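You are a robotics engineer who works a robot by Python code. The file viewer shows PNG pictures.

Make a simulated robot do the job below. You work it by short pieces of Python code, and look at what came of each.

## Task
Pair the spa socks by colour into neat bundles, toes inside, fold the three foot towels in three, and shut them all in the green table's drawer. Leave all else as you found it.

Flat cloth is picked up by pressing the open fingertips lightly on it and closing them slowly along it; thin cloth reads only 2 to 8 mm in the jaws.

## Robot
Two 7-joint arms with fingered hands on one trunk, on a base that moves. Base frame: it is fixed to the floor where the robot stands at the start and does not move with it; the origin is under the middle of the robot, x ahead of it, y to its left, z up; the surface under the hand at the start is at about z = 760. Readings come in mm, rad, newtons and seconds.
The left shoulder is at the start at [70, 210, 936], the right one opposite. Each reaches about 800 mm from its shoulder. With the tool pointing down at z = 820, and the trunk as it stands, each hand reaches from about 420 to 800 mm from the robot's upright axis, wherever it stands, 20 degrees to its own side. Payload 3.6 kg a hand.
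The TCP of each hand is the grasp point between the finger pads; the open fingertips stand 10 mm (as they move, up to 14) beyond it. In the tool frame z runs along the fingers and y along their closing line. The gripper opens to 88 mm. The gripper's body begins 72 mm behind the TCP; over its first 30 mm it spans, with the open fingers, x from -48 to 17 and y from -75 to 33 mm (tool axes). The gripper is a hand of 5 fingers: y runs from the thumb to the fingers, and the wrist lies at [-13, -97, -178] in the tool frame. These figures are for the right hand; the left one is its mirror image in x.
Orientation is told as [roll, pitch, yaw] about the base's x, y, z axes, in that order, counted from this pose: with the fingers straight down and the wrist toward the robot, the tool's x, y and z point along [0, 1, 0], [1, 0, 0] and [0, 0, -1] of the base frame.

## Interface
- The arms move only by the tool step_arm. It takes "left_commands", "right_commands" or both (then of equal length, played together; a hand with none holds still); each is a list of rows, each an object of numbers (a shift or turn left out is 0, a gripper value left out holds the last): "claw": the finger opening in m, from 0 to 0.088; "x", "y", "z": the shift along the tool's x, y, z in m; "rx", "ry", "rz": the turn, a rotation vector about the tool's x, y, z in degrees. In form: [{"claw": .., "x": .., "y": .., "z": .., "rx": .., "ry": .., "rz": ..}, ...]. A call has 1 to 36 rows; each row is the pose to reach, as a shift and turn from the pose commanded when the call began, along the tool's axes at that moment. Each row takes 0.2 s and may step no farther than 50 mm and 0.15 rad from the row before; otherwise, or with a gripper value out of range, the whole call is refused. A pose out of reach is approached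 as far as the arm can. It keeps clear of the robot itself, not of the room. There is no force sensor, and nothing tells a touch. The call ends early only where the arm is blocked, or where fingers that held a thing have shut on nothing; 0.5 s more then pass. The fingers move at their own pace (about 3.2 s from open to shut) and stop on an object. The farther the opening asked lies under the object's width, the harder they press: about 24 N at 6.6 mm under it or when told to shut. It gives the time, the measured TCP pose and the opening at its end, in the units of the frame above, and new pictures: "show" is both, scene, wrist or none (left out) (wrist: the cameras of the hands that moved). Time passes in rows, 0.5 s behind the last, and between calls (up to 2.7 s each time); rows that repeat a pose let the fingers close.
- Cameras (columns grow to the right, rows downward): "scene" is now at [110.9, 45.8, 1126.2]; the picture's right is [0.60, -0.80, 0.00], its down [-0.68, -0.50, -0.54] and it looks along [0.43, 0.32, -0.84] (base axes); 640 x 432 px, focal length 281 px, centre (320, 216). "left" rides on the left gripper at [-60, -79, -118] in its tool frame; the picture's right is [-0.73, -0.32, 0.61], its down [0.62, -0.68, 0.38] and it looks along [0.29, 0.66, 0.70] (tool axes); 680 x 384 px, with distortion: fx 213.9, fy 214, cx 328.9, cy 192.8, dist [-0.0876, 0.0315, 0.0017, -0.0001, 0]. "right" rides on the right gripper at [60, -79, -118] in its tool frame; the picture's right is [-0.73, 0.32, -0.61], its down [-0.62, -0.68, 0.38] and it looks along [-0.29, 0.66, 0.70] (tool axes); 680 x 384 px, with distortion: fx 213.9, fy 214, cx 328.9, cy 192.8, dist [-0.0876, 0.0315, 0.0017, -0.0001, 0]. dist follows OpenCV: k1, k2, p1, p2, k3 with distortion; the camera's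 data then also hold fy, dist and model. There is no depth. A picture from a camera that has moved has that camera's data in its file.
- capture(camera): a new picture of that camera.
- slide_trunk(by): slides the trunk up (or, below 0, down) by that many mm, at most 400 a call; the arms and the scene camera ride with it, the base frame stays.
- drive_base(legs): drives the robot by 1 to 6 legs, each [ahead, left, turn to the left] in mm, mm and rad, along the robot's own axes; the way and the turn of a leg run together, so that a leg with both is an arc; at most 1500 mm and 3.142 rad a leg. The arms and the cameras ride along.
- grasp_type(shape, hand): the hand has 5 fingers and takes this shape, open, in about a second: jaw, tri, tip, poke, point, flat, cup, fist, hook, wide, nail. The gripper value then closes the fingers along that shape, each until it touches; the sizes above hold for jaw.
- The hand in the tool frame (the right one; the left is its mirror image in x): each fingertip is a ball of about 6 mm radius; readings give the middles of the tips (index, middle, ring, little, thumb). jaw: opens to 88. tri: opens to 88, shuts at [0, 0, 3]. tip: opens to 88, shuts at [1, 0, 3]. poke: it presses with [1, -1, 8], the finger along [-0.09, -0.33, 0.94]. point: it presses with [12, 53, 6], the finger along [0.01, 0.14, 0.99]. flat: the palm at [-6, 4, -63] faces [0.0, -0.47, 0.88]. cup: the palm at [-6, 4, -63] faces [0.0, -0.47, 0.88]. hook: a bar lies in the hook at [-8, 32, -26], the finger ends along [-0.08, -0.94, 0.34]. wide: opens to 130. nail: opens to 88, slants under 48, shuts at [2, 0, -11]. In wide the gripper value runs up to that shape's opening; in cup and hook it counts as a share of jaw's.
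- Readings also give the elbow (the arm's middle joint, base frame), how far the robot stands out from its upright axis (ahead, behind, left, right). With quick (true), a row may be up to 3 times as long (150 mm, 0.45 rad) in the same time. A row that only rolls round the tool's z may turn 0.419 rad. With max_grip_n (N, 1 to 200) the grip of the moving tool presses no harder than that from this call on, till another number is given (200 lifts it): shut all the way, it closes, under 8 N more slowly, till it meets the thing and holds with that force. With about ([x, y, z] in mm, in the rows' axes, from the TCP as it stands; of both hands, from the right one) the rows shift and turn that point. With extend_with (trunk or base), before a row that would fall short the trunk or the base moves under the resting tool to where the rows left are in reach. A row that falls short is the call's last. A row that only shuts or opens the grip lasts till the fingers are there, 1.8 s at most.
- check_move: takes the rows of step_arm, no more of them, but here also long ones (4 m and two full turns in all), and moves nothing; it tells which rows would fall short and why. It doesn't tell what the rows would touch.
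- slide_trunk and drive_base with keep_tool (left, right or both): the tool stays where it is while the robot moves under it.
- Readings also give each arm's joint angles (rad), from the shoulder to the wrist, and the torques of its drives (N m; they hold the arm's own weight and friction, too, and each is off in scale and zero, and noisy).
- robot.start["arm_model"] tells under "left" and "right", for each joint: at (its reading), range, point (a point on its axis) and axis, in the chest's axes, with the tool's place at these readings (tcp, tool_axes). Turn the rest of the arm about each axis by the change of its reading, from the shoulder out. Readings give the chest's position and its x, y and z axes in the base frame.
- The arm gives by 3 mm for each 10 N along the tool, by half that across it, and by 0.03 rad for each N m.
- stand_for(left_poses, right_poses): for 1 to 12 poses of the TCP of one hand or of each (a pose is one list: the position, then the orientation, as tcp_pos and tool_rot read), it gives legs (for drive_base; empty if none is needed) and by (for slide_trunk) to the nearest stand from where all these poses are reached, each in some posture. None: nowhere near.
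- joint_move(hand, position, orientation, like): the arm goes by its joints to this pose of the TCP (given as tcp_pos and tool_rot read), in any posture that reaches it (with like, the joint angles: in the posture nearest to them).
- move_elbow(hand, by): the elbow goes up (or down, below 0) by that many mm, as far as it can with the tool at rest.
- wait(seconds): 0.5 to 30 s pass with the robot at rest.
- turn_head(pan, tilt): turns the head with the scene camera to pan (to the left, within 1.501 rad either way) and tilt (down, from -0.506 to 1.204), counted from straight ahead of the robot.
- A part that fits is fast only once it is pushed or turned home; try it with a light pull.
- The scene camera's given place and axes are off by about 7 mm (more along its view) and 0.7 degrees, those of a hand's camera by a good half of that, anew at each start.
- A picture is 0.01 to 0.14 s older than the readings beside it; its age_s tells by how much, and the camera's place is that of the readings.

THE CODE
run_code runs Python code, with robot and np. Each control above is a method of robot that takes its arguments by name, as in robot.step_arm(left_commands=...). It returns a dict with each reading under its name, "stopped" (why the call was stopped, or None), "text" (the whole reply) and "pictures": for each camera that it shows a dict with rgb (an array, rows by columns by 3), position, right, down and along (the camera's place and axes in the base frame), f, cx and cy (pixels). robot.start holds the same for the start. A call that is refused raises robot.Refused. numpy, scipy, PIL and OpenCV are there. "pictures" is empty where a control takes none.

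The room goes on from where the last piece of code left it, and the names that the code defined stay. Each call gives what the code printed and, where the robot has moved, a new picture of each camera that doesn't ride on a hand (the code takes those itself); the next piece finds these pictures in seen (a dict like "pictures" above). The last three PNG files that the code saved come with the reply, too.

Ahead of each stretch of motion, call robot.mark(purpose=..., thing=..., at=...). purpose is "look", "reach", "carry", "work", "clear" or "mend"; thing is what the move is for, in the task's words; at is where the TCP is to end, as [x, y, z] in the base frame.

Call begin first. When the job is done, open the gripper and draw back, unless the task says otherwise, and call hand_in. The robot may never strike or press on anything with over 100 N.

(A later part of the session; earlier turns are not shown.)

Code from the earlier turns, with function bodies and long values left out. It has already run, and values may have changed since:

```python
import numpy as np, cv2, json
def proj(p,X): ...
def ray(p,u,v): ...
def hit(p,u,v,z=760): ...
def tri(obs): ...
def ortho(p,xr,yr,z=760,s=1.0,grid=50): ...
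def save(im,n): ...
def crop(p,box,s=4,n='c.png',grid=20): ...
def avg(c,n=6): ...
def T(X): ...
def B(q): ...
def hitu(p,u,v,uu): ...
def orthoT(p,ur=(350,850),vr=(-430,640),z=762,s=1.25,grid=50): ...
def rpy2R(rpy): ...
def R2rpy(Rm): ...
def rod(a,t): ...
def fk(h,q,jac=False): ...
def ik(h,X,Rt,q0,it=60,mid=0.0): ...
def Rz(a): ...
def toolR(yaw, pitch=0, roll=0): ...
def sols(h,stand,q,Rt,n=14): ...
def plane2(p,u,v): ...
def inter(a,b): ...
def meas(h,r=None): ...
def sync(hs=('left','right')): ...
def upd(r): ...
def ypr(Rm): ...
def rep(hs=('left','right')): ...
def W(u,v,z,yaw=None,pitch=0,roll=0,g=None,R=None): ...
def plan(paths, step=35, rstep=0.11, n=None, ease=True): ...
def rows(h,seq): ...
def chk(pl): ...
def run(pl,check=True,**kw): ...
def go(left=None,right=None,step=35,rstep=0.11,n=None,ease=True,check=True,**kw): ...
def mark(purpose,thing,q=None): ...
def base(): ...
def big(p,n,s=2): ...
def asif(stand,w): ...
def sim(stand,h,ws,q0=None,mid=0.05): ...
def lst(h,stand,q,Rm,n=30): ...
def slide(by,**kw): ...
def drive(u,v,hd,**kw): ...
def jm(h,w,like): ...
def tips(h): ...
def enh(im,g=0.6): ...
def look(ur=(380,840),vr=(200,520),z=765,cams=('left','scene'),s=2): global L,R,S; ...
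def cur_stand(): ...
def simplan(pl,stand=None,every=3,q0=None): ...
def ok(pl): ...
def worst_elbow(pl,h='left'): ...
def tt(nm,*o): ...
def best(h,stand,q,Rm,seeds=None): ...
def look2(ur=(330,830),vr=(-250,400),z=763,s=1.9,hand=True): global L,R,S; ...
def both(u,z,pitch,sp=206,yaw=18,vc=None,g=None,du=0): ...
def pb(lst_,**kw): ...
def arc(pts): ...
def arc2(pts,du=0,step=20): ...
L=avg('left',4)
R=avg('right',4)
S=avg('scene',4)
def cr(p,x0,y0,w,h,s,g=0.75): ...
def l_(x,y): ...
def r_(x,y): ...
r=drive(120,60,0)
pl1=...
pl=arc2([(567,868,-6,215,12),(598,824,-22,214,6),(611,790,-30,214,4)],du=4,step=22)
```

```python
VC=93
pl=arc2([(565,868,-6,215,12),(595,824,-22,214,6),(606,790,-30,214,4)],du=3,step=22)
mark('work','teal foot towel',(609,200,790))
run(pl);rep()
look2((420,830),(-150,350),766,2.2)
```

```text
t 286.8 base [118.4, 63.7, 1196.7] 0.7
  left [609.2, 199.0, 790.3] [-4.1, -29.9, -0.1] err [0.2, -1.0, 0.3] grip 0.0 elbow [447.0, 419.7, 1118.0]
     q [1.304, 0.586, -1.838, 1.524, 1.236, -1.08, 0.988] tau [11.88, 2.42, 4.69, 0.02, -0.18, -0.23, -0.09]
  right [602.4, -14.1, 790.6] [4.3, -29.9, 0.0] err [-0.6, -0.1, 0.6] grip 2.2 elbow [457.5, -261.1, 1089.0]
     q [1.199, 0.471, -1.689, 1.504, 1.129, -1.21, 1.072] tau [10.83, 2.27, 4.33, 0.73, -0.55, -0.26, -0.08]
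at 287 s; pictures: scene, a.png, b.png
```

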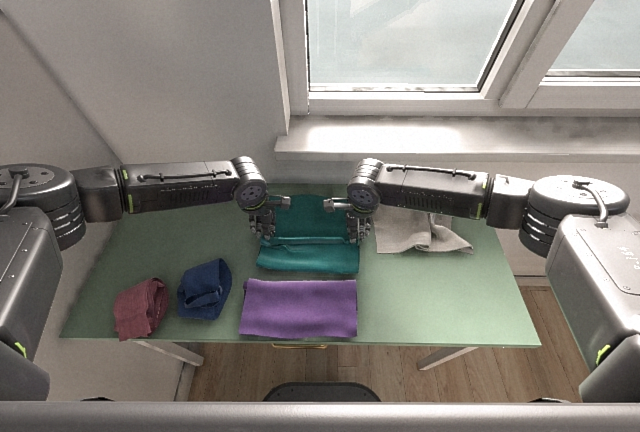

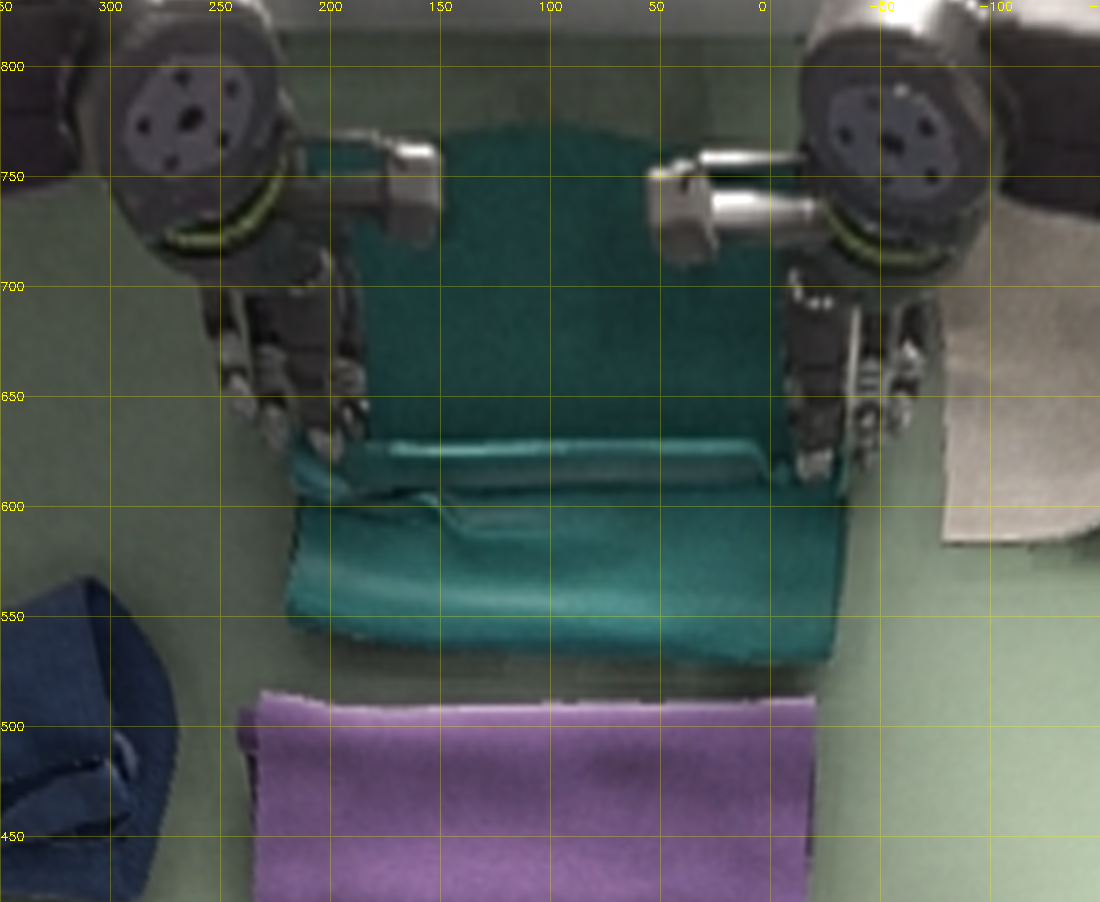

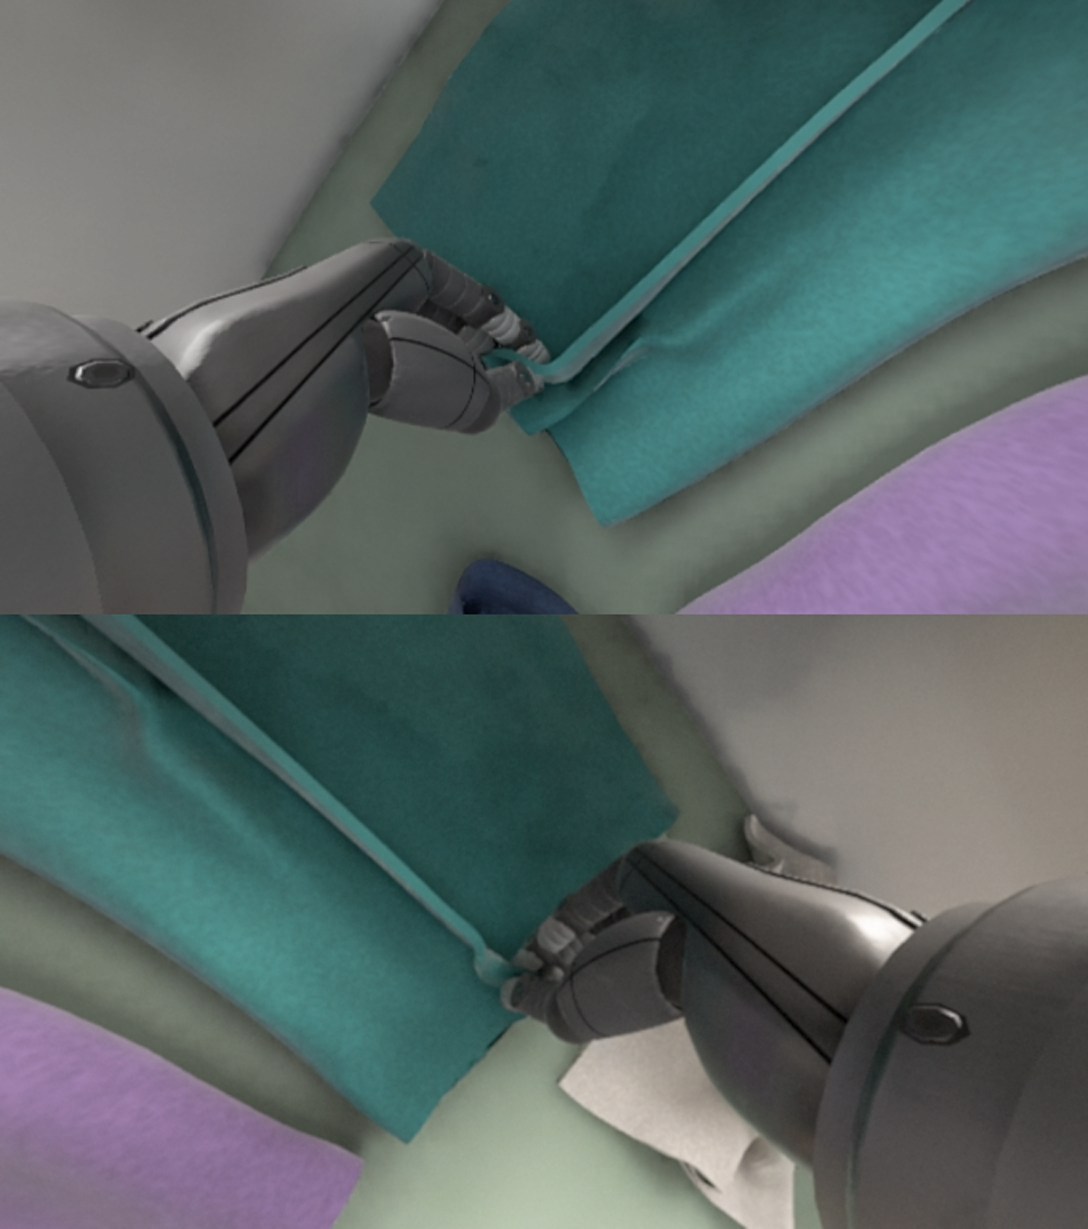

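```python
def lr(pl_,pr_,pitch,yaw,g=None): return W(*pl_,-yaw,pitch,g=g),W(*pr_,yaw,pitch,g=g)
seq=[lr((590,200,845),(582,-14,835),-18,6),lr((552,200,878),(540,-14,868),-6,10),lr((524,200,878),(513,-14,868),0,12)]
pl=pb(seq,step=20,rstep=0.1);print(worst_elbow(pl),chk(pl))
mark('mend','teal foot towel',(524,200,878))
run(pl);rep()
look2((420,830),(-150,350),766,2.2)
```

```text
511 every row is in reach
t 288.9 base [118.4, 63.7, 1197.6] 0.7
  left [524.0, 199.1, 878.4] [-11.9, 0.1, -0.0] err [-0.0, -0.9, 0.4] grip 0.0 elbow [380.0, 506.9, 1142.0]
     q [1.335, 0.953, -1.894, 2.361, 0.426, -1.194, 1.491] tau [7.88, 2.12, 4.12, 2.11, -0.44, -0.09, -0.06]
  right [512.7, -13.7, 868.7] [12.1, -0.0, 0.0] err [-0.3, 0.3, 0.7] grip 2.2 elbow [431.5, -328.3, 1125.0]
     q [1.316, 0.717, -1.916, 2.327, 0.403, -1.347, 1.648] tau [8.38, 2.57, 3.72, 2.05, -0.69, -0.29, -0.02]
at 289 s; pictures: scene, a.png, b.png
```

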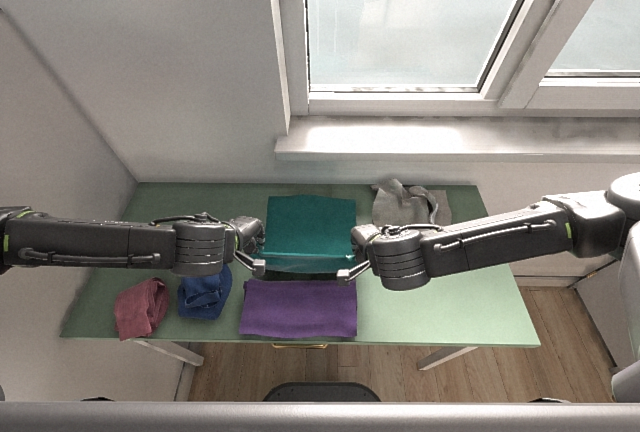

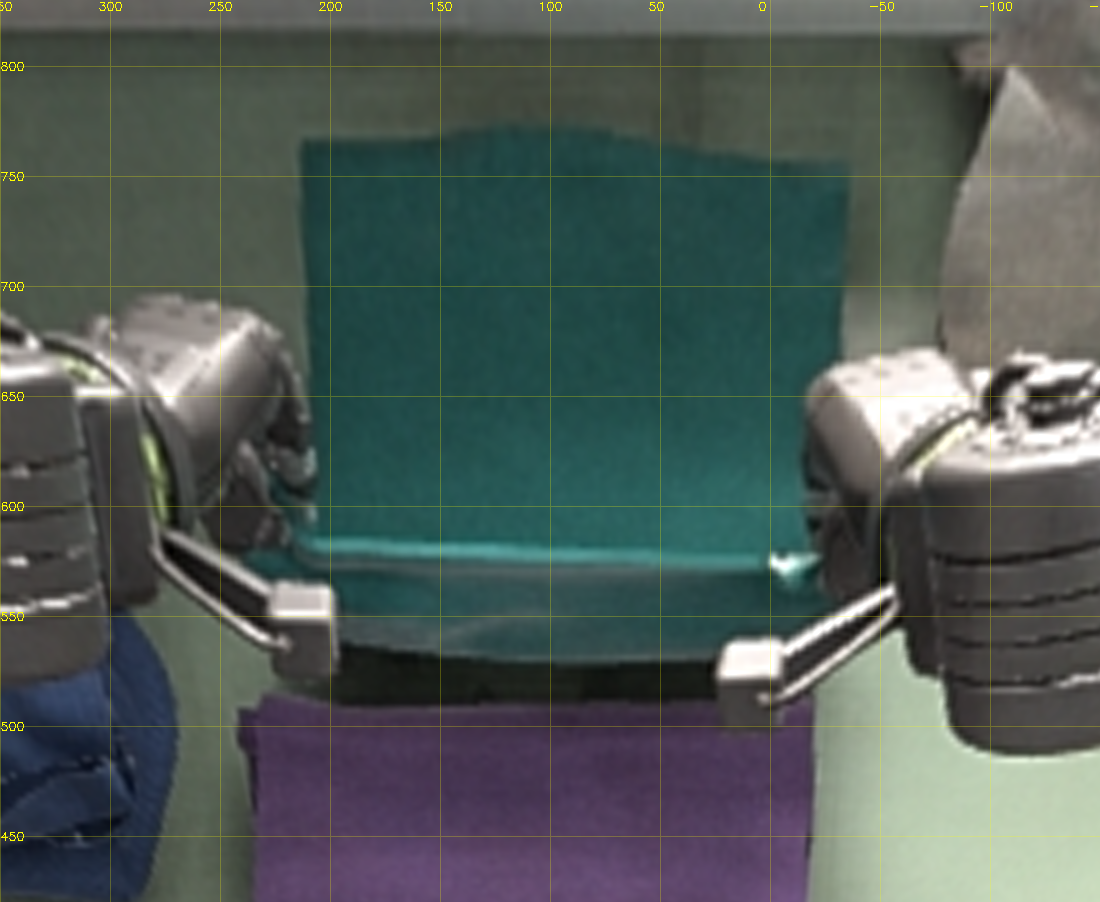

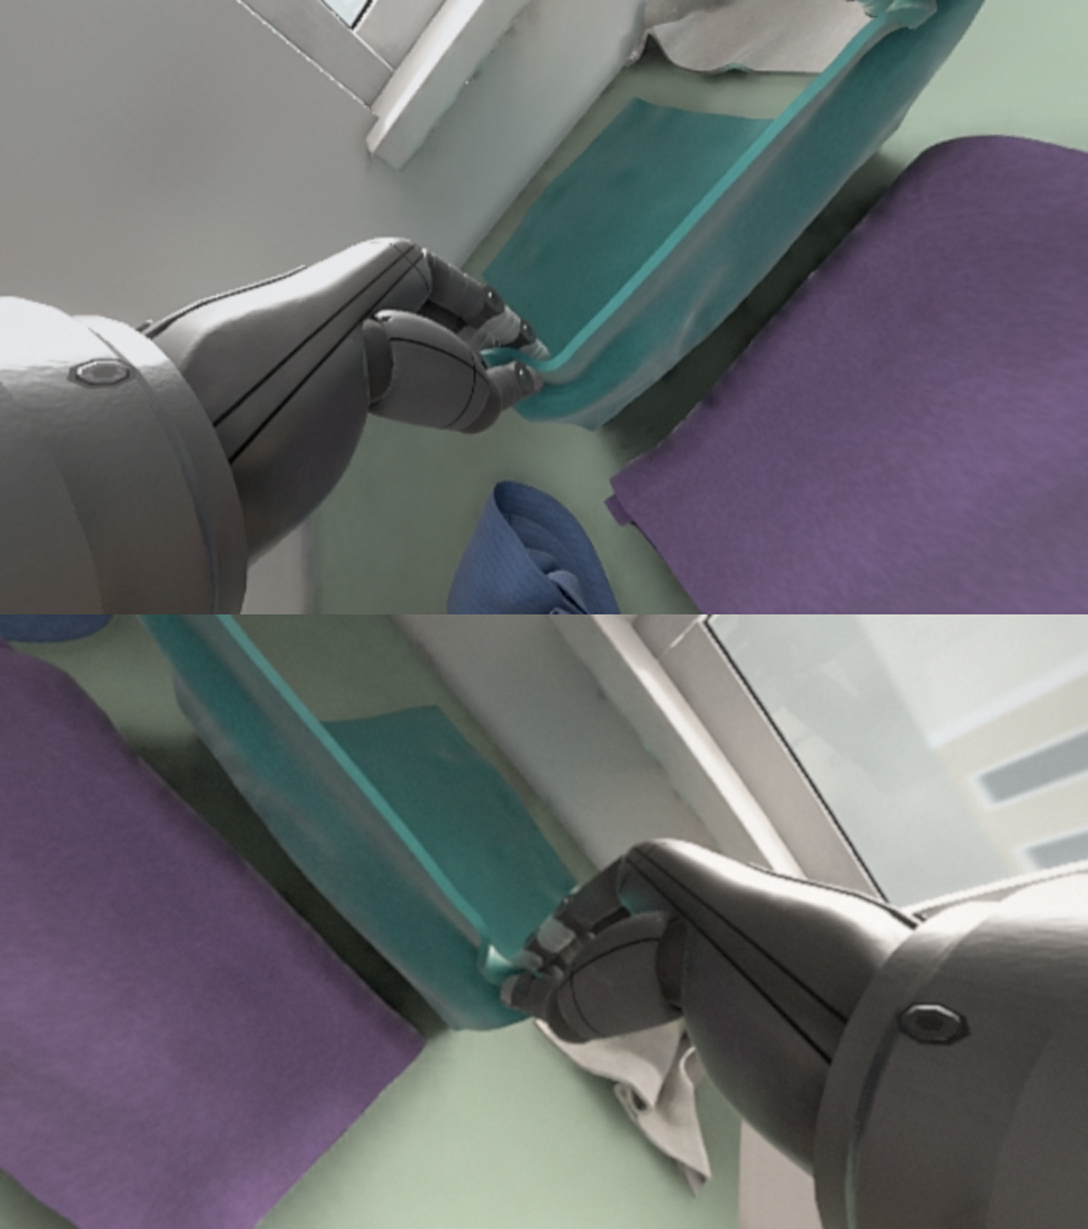

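```python
seq=[lr((560,200,867),(547,-14,857),-10,10),lr((595,200,835),(582,-14,828),-22,6),lr((614,200,793),(600,-14,792),-30,4)]
pl=pb(seq,step=20,rstep=0.1);print(worst_elbow(pl),chk(pl))
mark('work','teal foot towel',(614,200,793))
run(pl);rep()
look2((420,830),(-150,350),766,2.2)
```

```text
508 every row is in reach
t 291.3 base [118.4, 63.7, 1197.4] 0.7
  left [614.5, 198.9, 793.3] [-3.9, -29.9, 0.1] err [0.5, -1.1, 0.3] grip 0.0 elbow [450.1, 416.4, 1122.0]
     q [1.321, 0.574, -1.852, 1.504, 1.255, -1.075, 0.981] tau [11.82, 1.31, 4.58, -0.38, -0.24, -0.29, -0.05]
  right [599.8, -14.2, 792.2] [4.2, -30.2, 0.2] err [-0.2, -0.2, 0.2] grip 2.2 elbow [465.9, -259.0, 1111.0]
     q [1.29, 0.463, -1.82, 1.517, 1.206, -1.133, 1.115] tau [10.93, 2.12, 4.18, 0.37, -0.35, -0.45, -0.09]
at 291 s; pictures: scene, a.png, b.png
```

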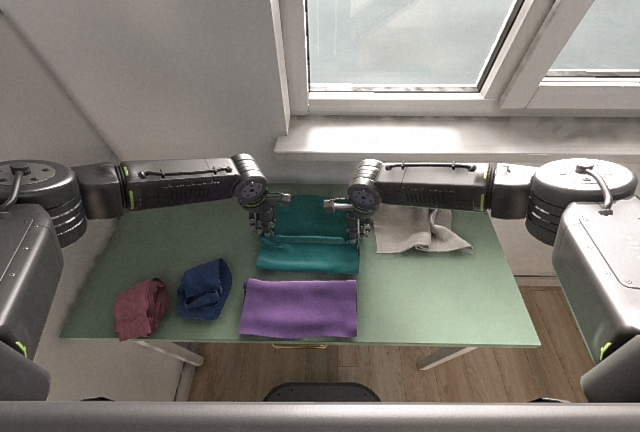

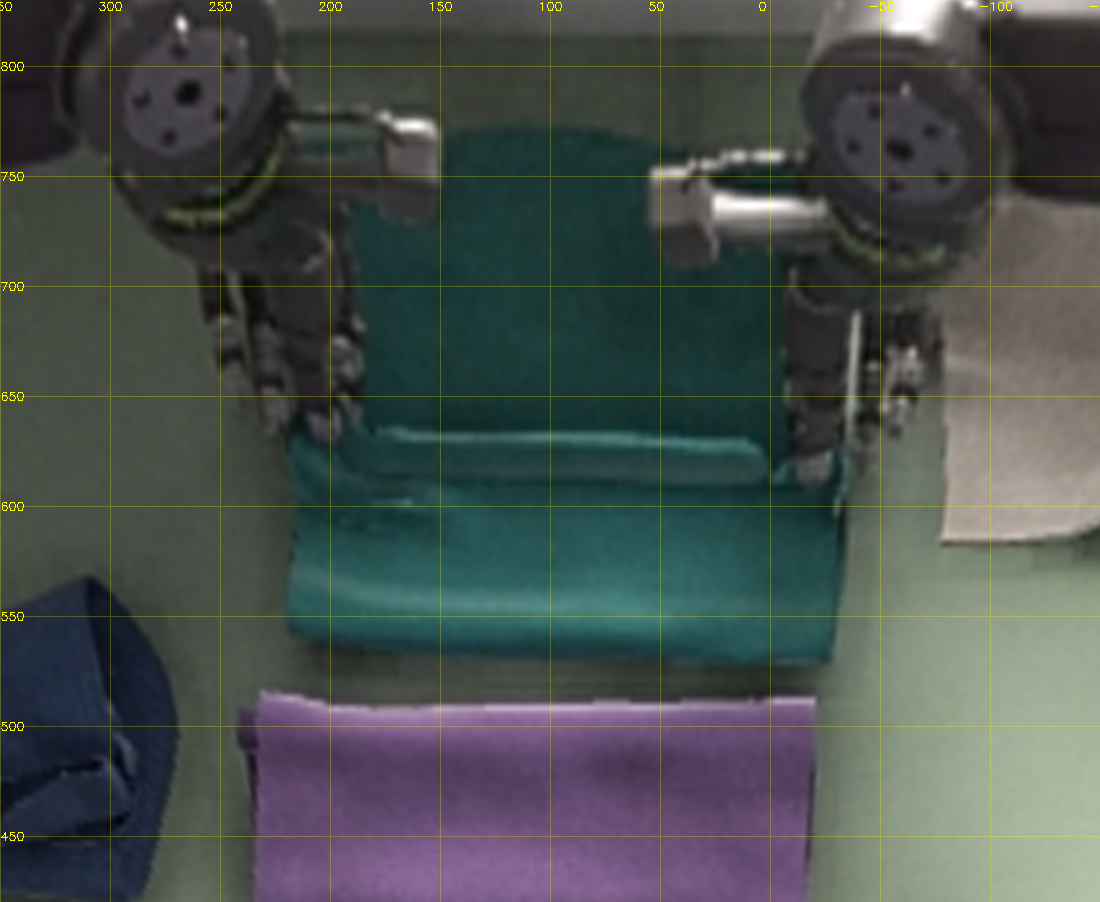

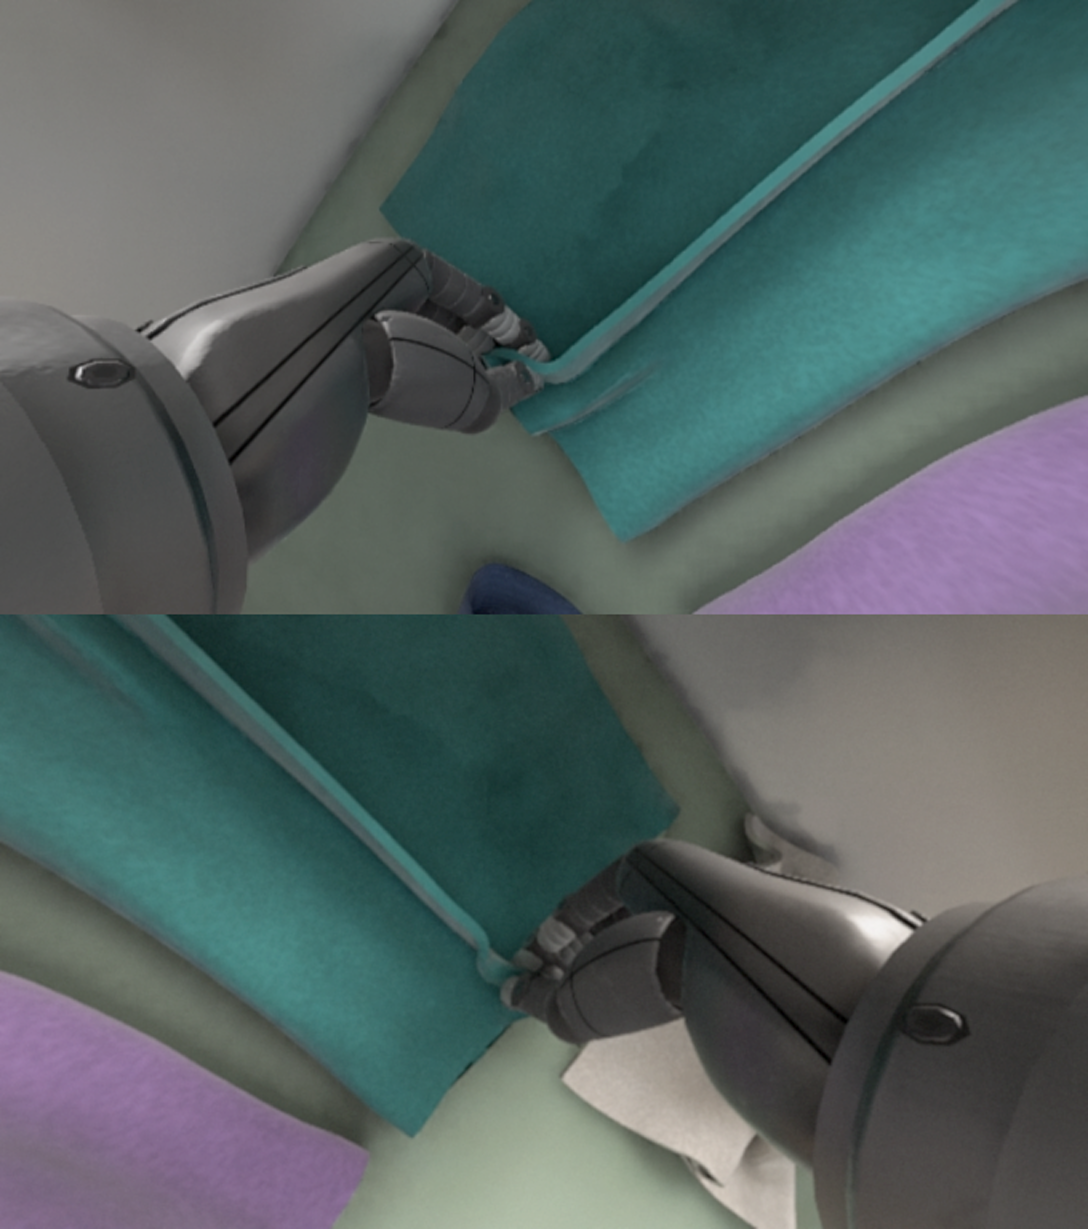

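```python
seq=[lr((620,200,787),(604,-14,786),-27,4,0.018),lr((640,200,784),(624,-14,784),-18,4,0.026),lr((685,199,788),(672,-15,788),-8,4,0.034)]
pl=pb(seq,step=14);print(worst_elbow(pl),chk(pl))
mark('clear','teal foot towel',(685,199,788))
run(pl);rep()
look2((420,830),(-150,350),768,2.2)
save(np.vstack([enh(orthoT(L,(560,800),(-70,270),766,2.6,grid=20),0.7),enh(orthoT(R,(560,800),(-70,270),766,2.6,grid=20),0.7)]),'c.png')
```

```text
425 every row is in reach
t 293.8 base [118.4, 63.7, 1198.3] 0.7
  left [685.0, 198.7, 788.0] [-4.0, -8.0, 0.1] err [0.0, -0.3, 0.0] grip 33.3 elbow [446.9, 416.6, 1114.0]
     q [1.285, 0.576, -1.861, 1.487, 0.808, -0.866, 1.225] tau [12.83, 0.23, 4.95, 0.84, -0.29, 0.1, 0.05]
  right [671.5, -15.5, 788.0] [4.2, -8.2, 0.0] err [-0.5, -0.5, 0.0] grip 33.7 elbow [463.3, -260.1, 1106.0]
     q [1.269, 0.466, -1.85, 1.503, 0.763, -0.962, 1.339] tau [11.48, 1.56, 4.89, 1.21, -0.61, 0.05, 0.05]
at 294 s; pictures: scene, a.png, b.png, c.png
```

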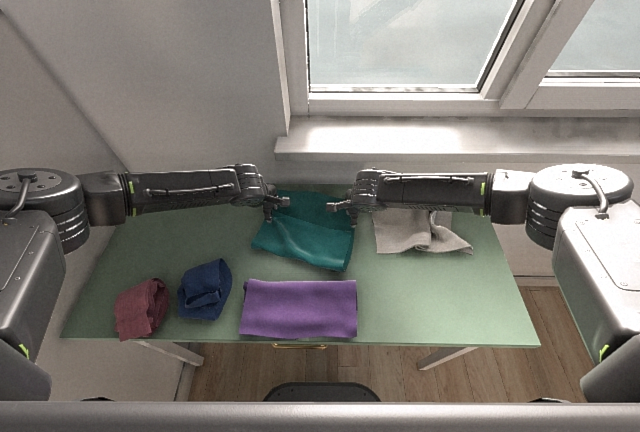

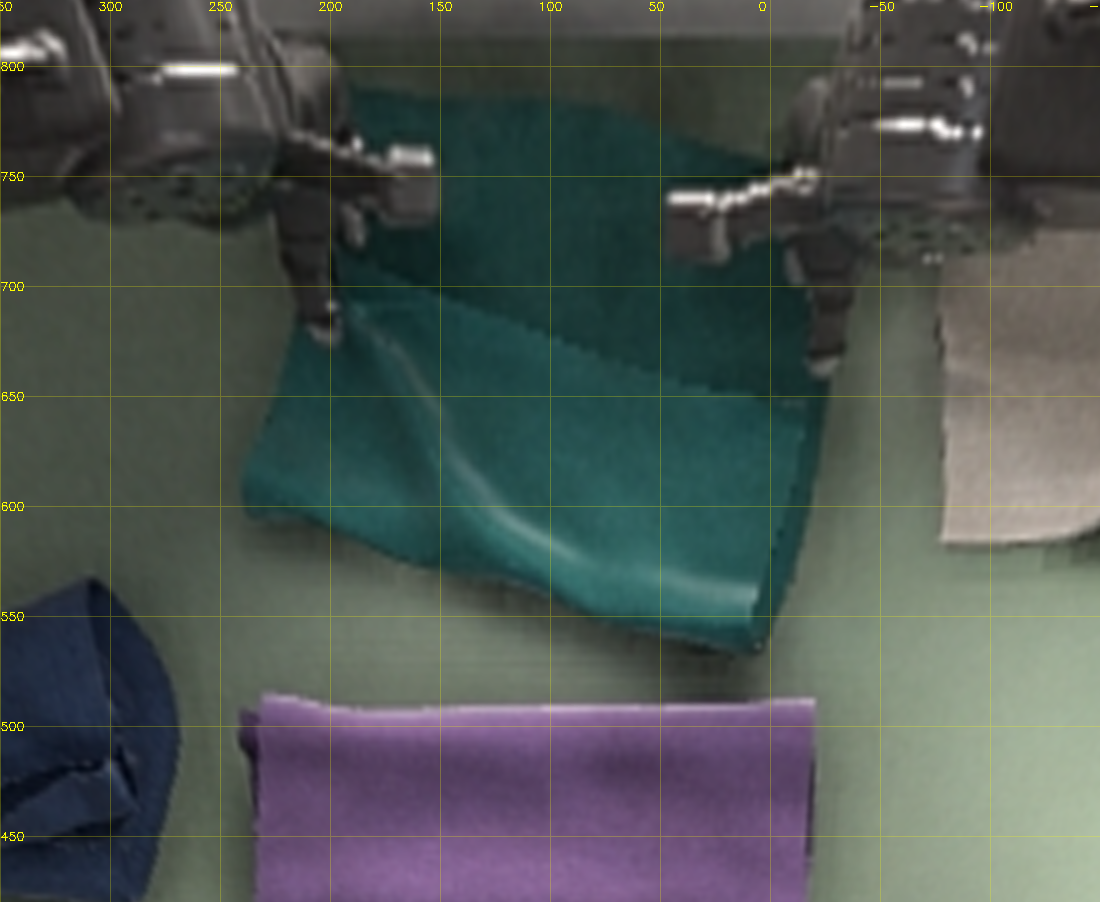

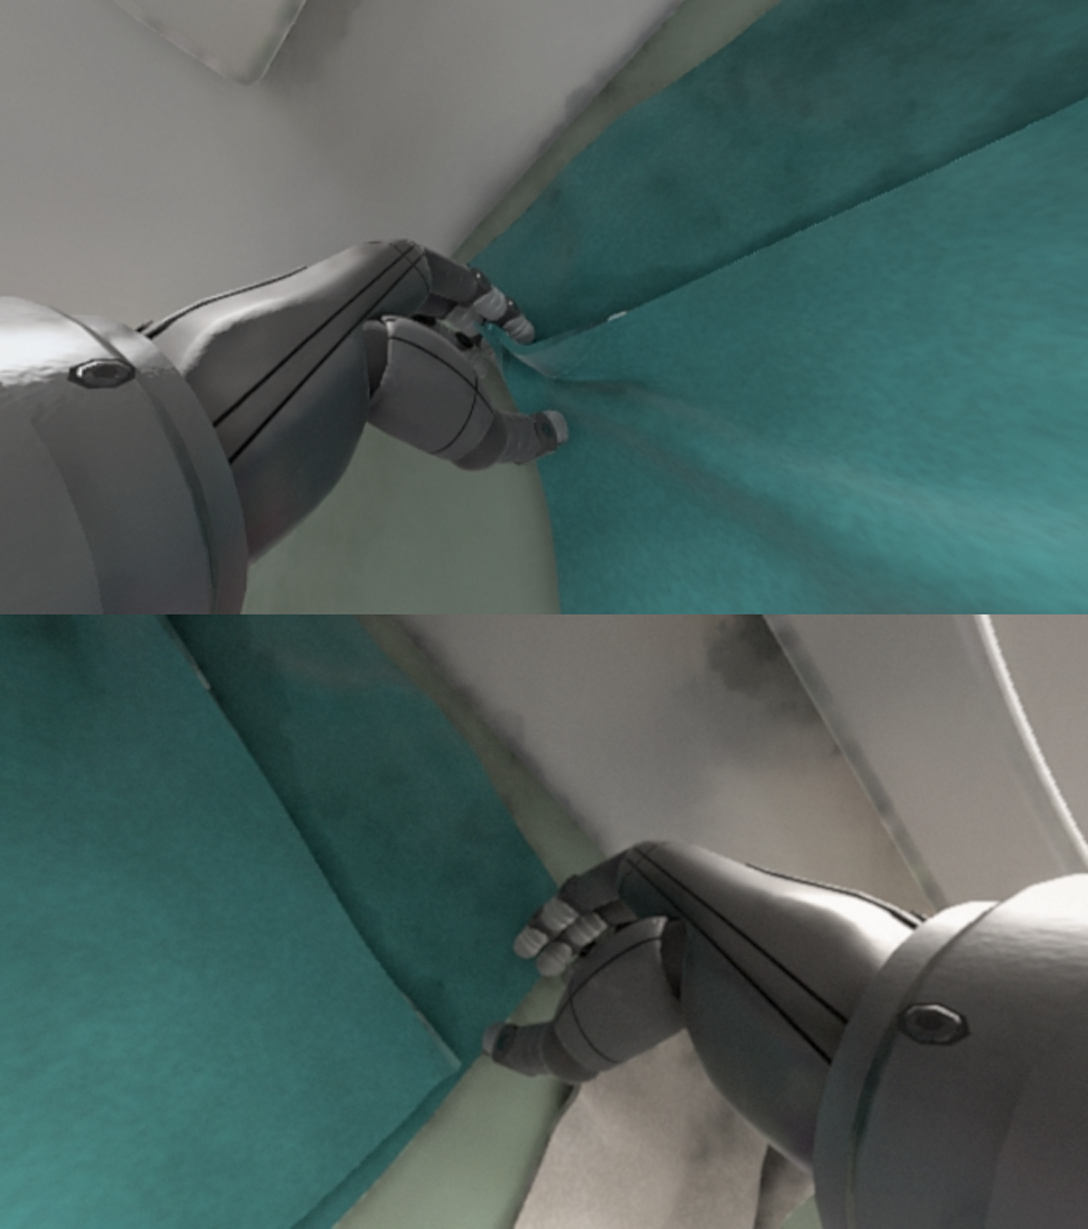

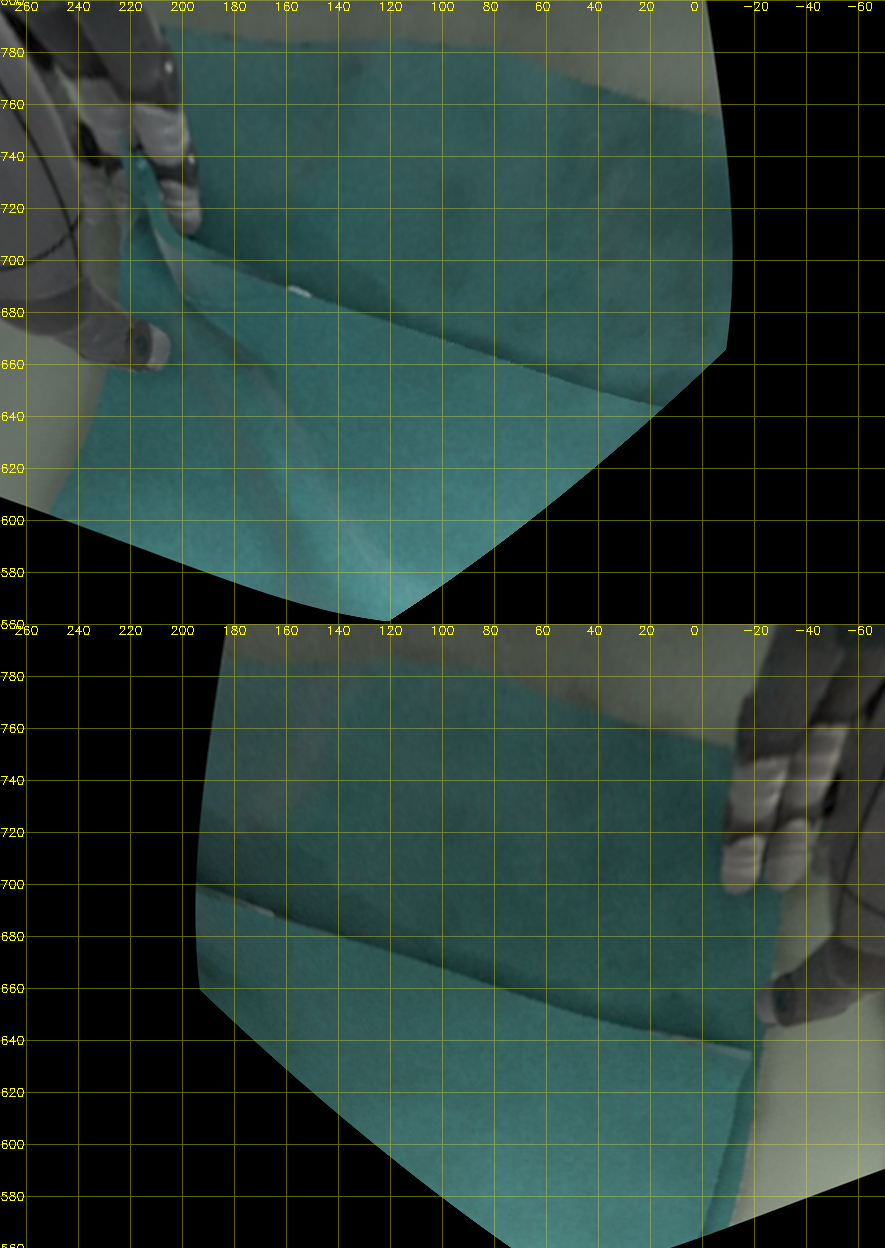

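```python
pl=plan({'left':[W(650,205,822,-8,-8),W(605,212,848,-10,-4),W(578,214,848,-10,0)]},step=20)
print(worst_elbow(pl),chk(pl))
mark('mend','teal foot towel',(578,214,848))
run(pl);rep()
look2((420,830),(-150,350),768,2.2)
```

```text
501 every row is in reach
t 296.1 base [118.4, 63.7, 1197.3] 0.7
  left [578.3, 213.5, 848.1] [-10.0, 0.1, 0.2] err [0.3, -0.5, 0.1] grip 32.6 elbow [387.2, 497.7, 1133.0]
     q [1.302, 0.909, -1.873, 2.133, 0.449, -1.054, 1.435] tau [9.04, 1.64, 4.75, 1.82, -0.28, 0.12, 0.01]
  right [671.6, -15.2, 788.2] [4.2, -8.2, 0.0] err [-0.4, -0.2, 0.2] grip 33.7 elbow [463.3, -260.1, 1105.0]
     q [1.271, 0.466, -1.848, 1.503, 0.766, -0.963, 1.337] tau [11.42, 0.36, 4.75, 0.95, -0.55, 0.1, 0.02]
at 296 s; pictures: scene, a.png, b.png
```

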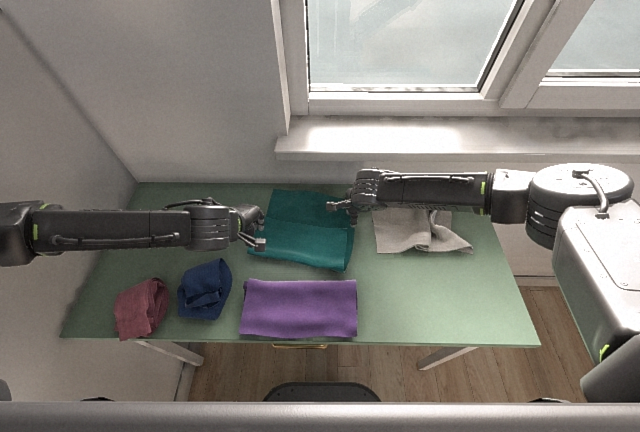

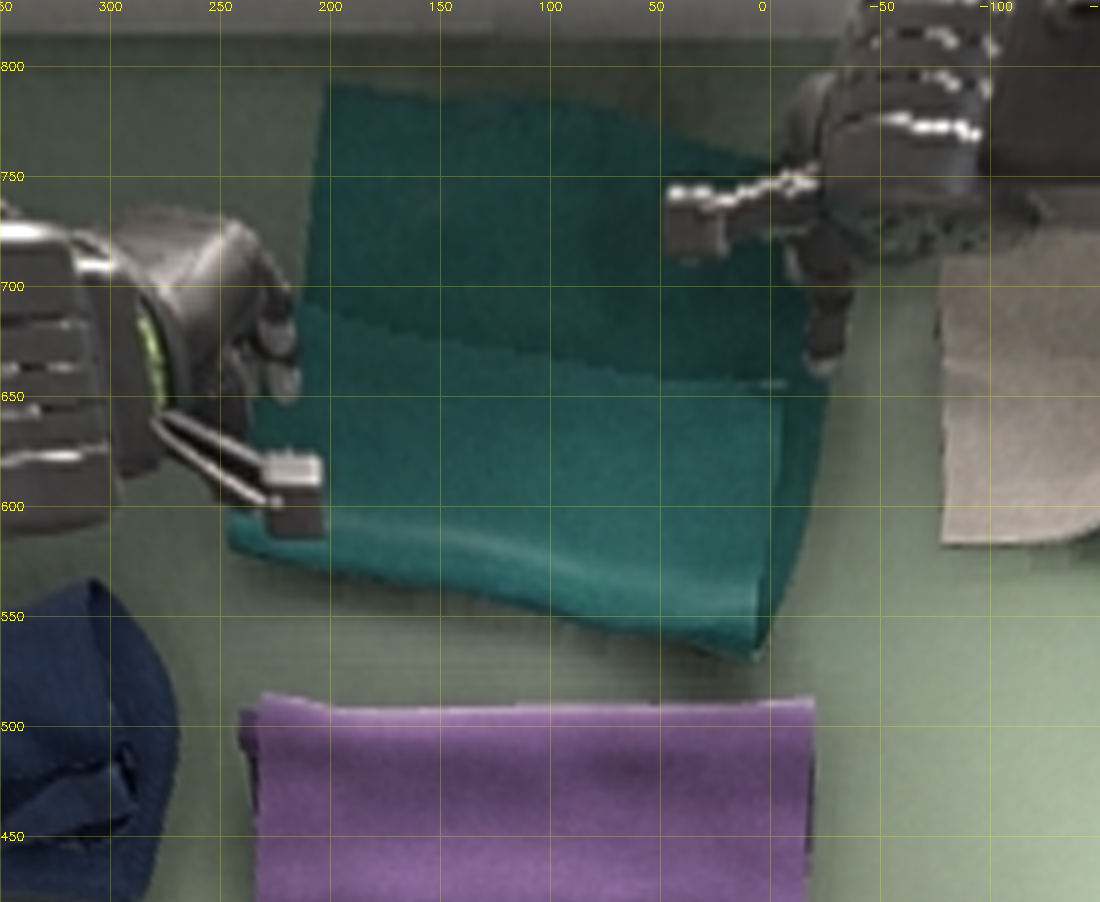

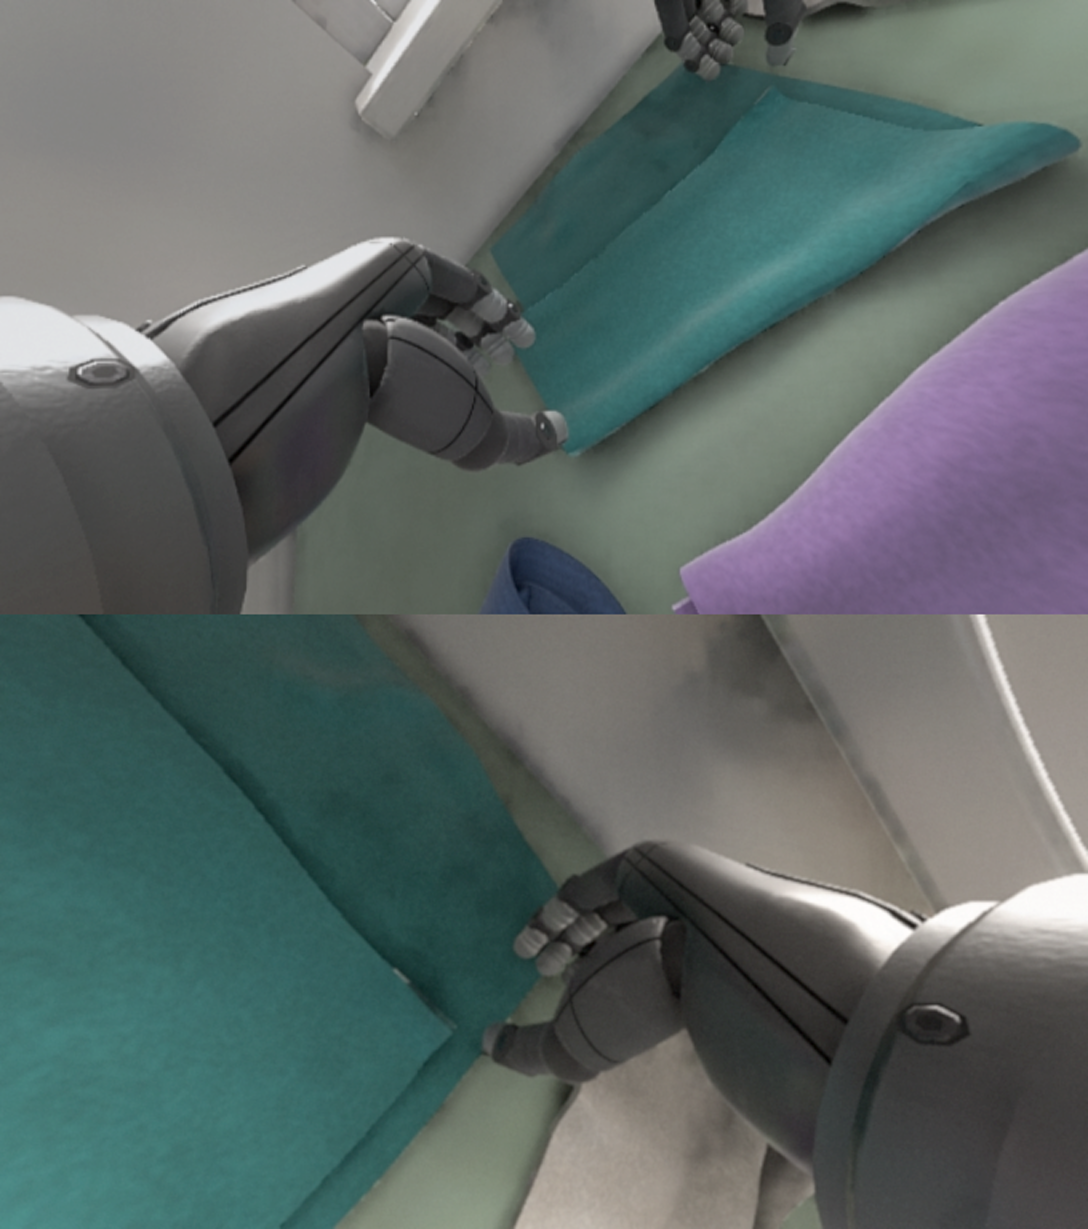

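```python
pl=plan({'left':[W(640,220,810,-10,-1,g=.036),W(669,222,790,-10,-1,g=.036)],'right':[W(645,5,792,0,-3,g=.036),W(633,14,789,-5,-1,g=.036)]},step=24)
print(worst_elbow(pl),chk(pl))
mark('mend','teal foot towel',(669,222,774))
run(pl);rep();print(tips('left'),tips('right'))
look2((420,830),(-150,350),768,2.2)
save(np.vstack([enh(orthoT(L,(560,800),(-70,270),768,2.6,grid=20),0.7),enh(orthoT(R,(560,800),(-70,270),768,2.6,grid=20),0.7)]),'c.png')
```

```text
499 every row is in reach
t 297.8 base [118.4, 63.7, 1198.1] 0.7
  left [669.1, 221.5, 790.1] [-10.1, -1.0, -0.1] err [0.1, -0.5, 0.1] grip 34.0 elbow [423.7, 453.5, 1116.0]
     q [1.276, 0.716, -1.901, 1.646, 0.572, -0.766, 1.304] tau [11.2, 0.95, 5.15, 0.71, -0.31, 0.18, 0.06]
  right [632.3, 13.6, 789.6] [-5.0, -0.9, 0.0] err [-0.7, -0.4, 0.6] grip 35.1 elbow [460.0, -249.2, 1087.0]
     q [1.206, 0.428, -1.854, 1.688, 0.483, -1.222, 1.728] tau [10.4, -0.01, 4.84, 1.74, -0.72, -0.08, 0.02]
[[692.3 211.3 785.9]
 [694.1 225.7 785.8]
 [697.  240.1 789.8]
 [701.4 252.5 799. ]
 [644.8 225.3 787.3]] [[655.4  16.1 785.5]
 [655.    2.9 786.4]
 [654.8 -10.8 789.1]
 [655.7 -24.8 799.8]
 [607.8  15.1 787.8]]
at 298 s; pictures: scene, a.png, b.png, c.png
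```

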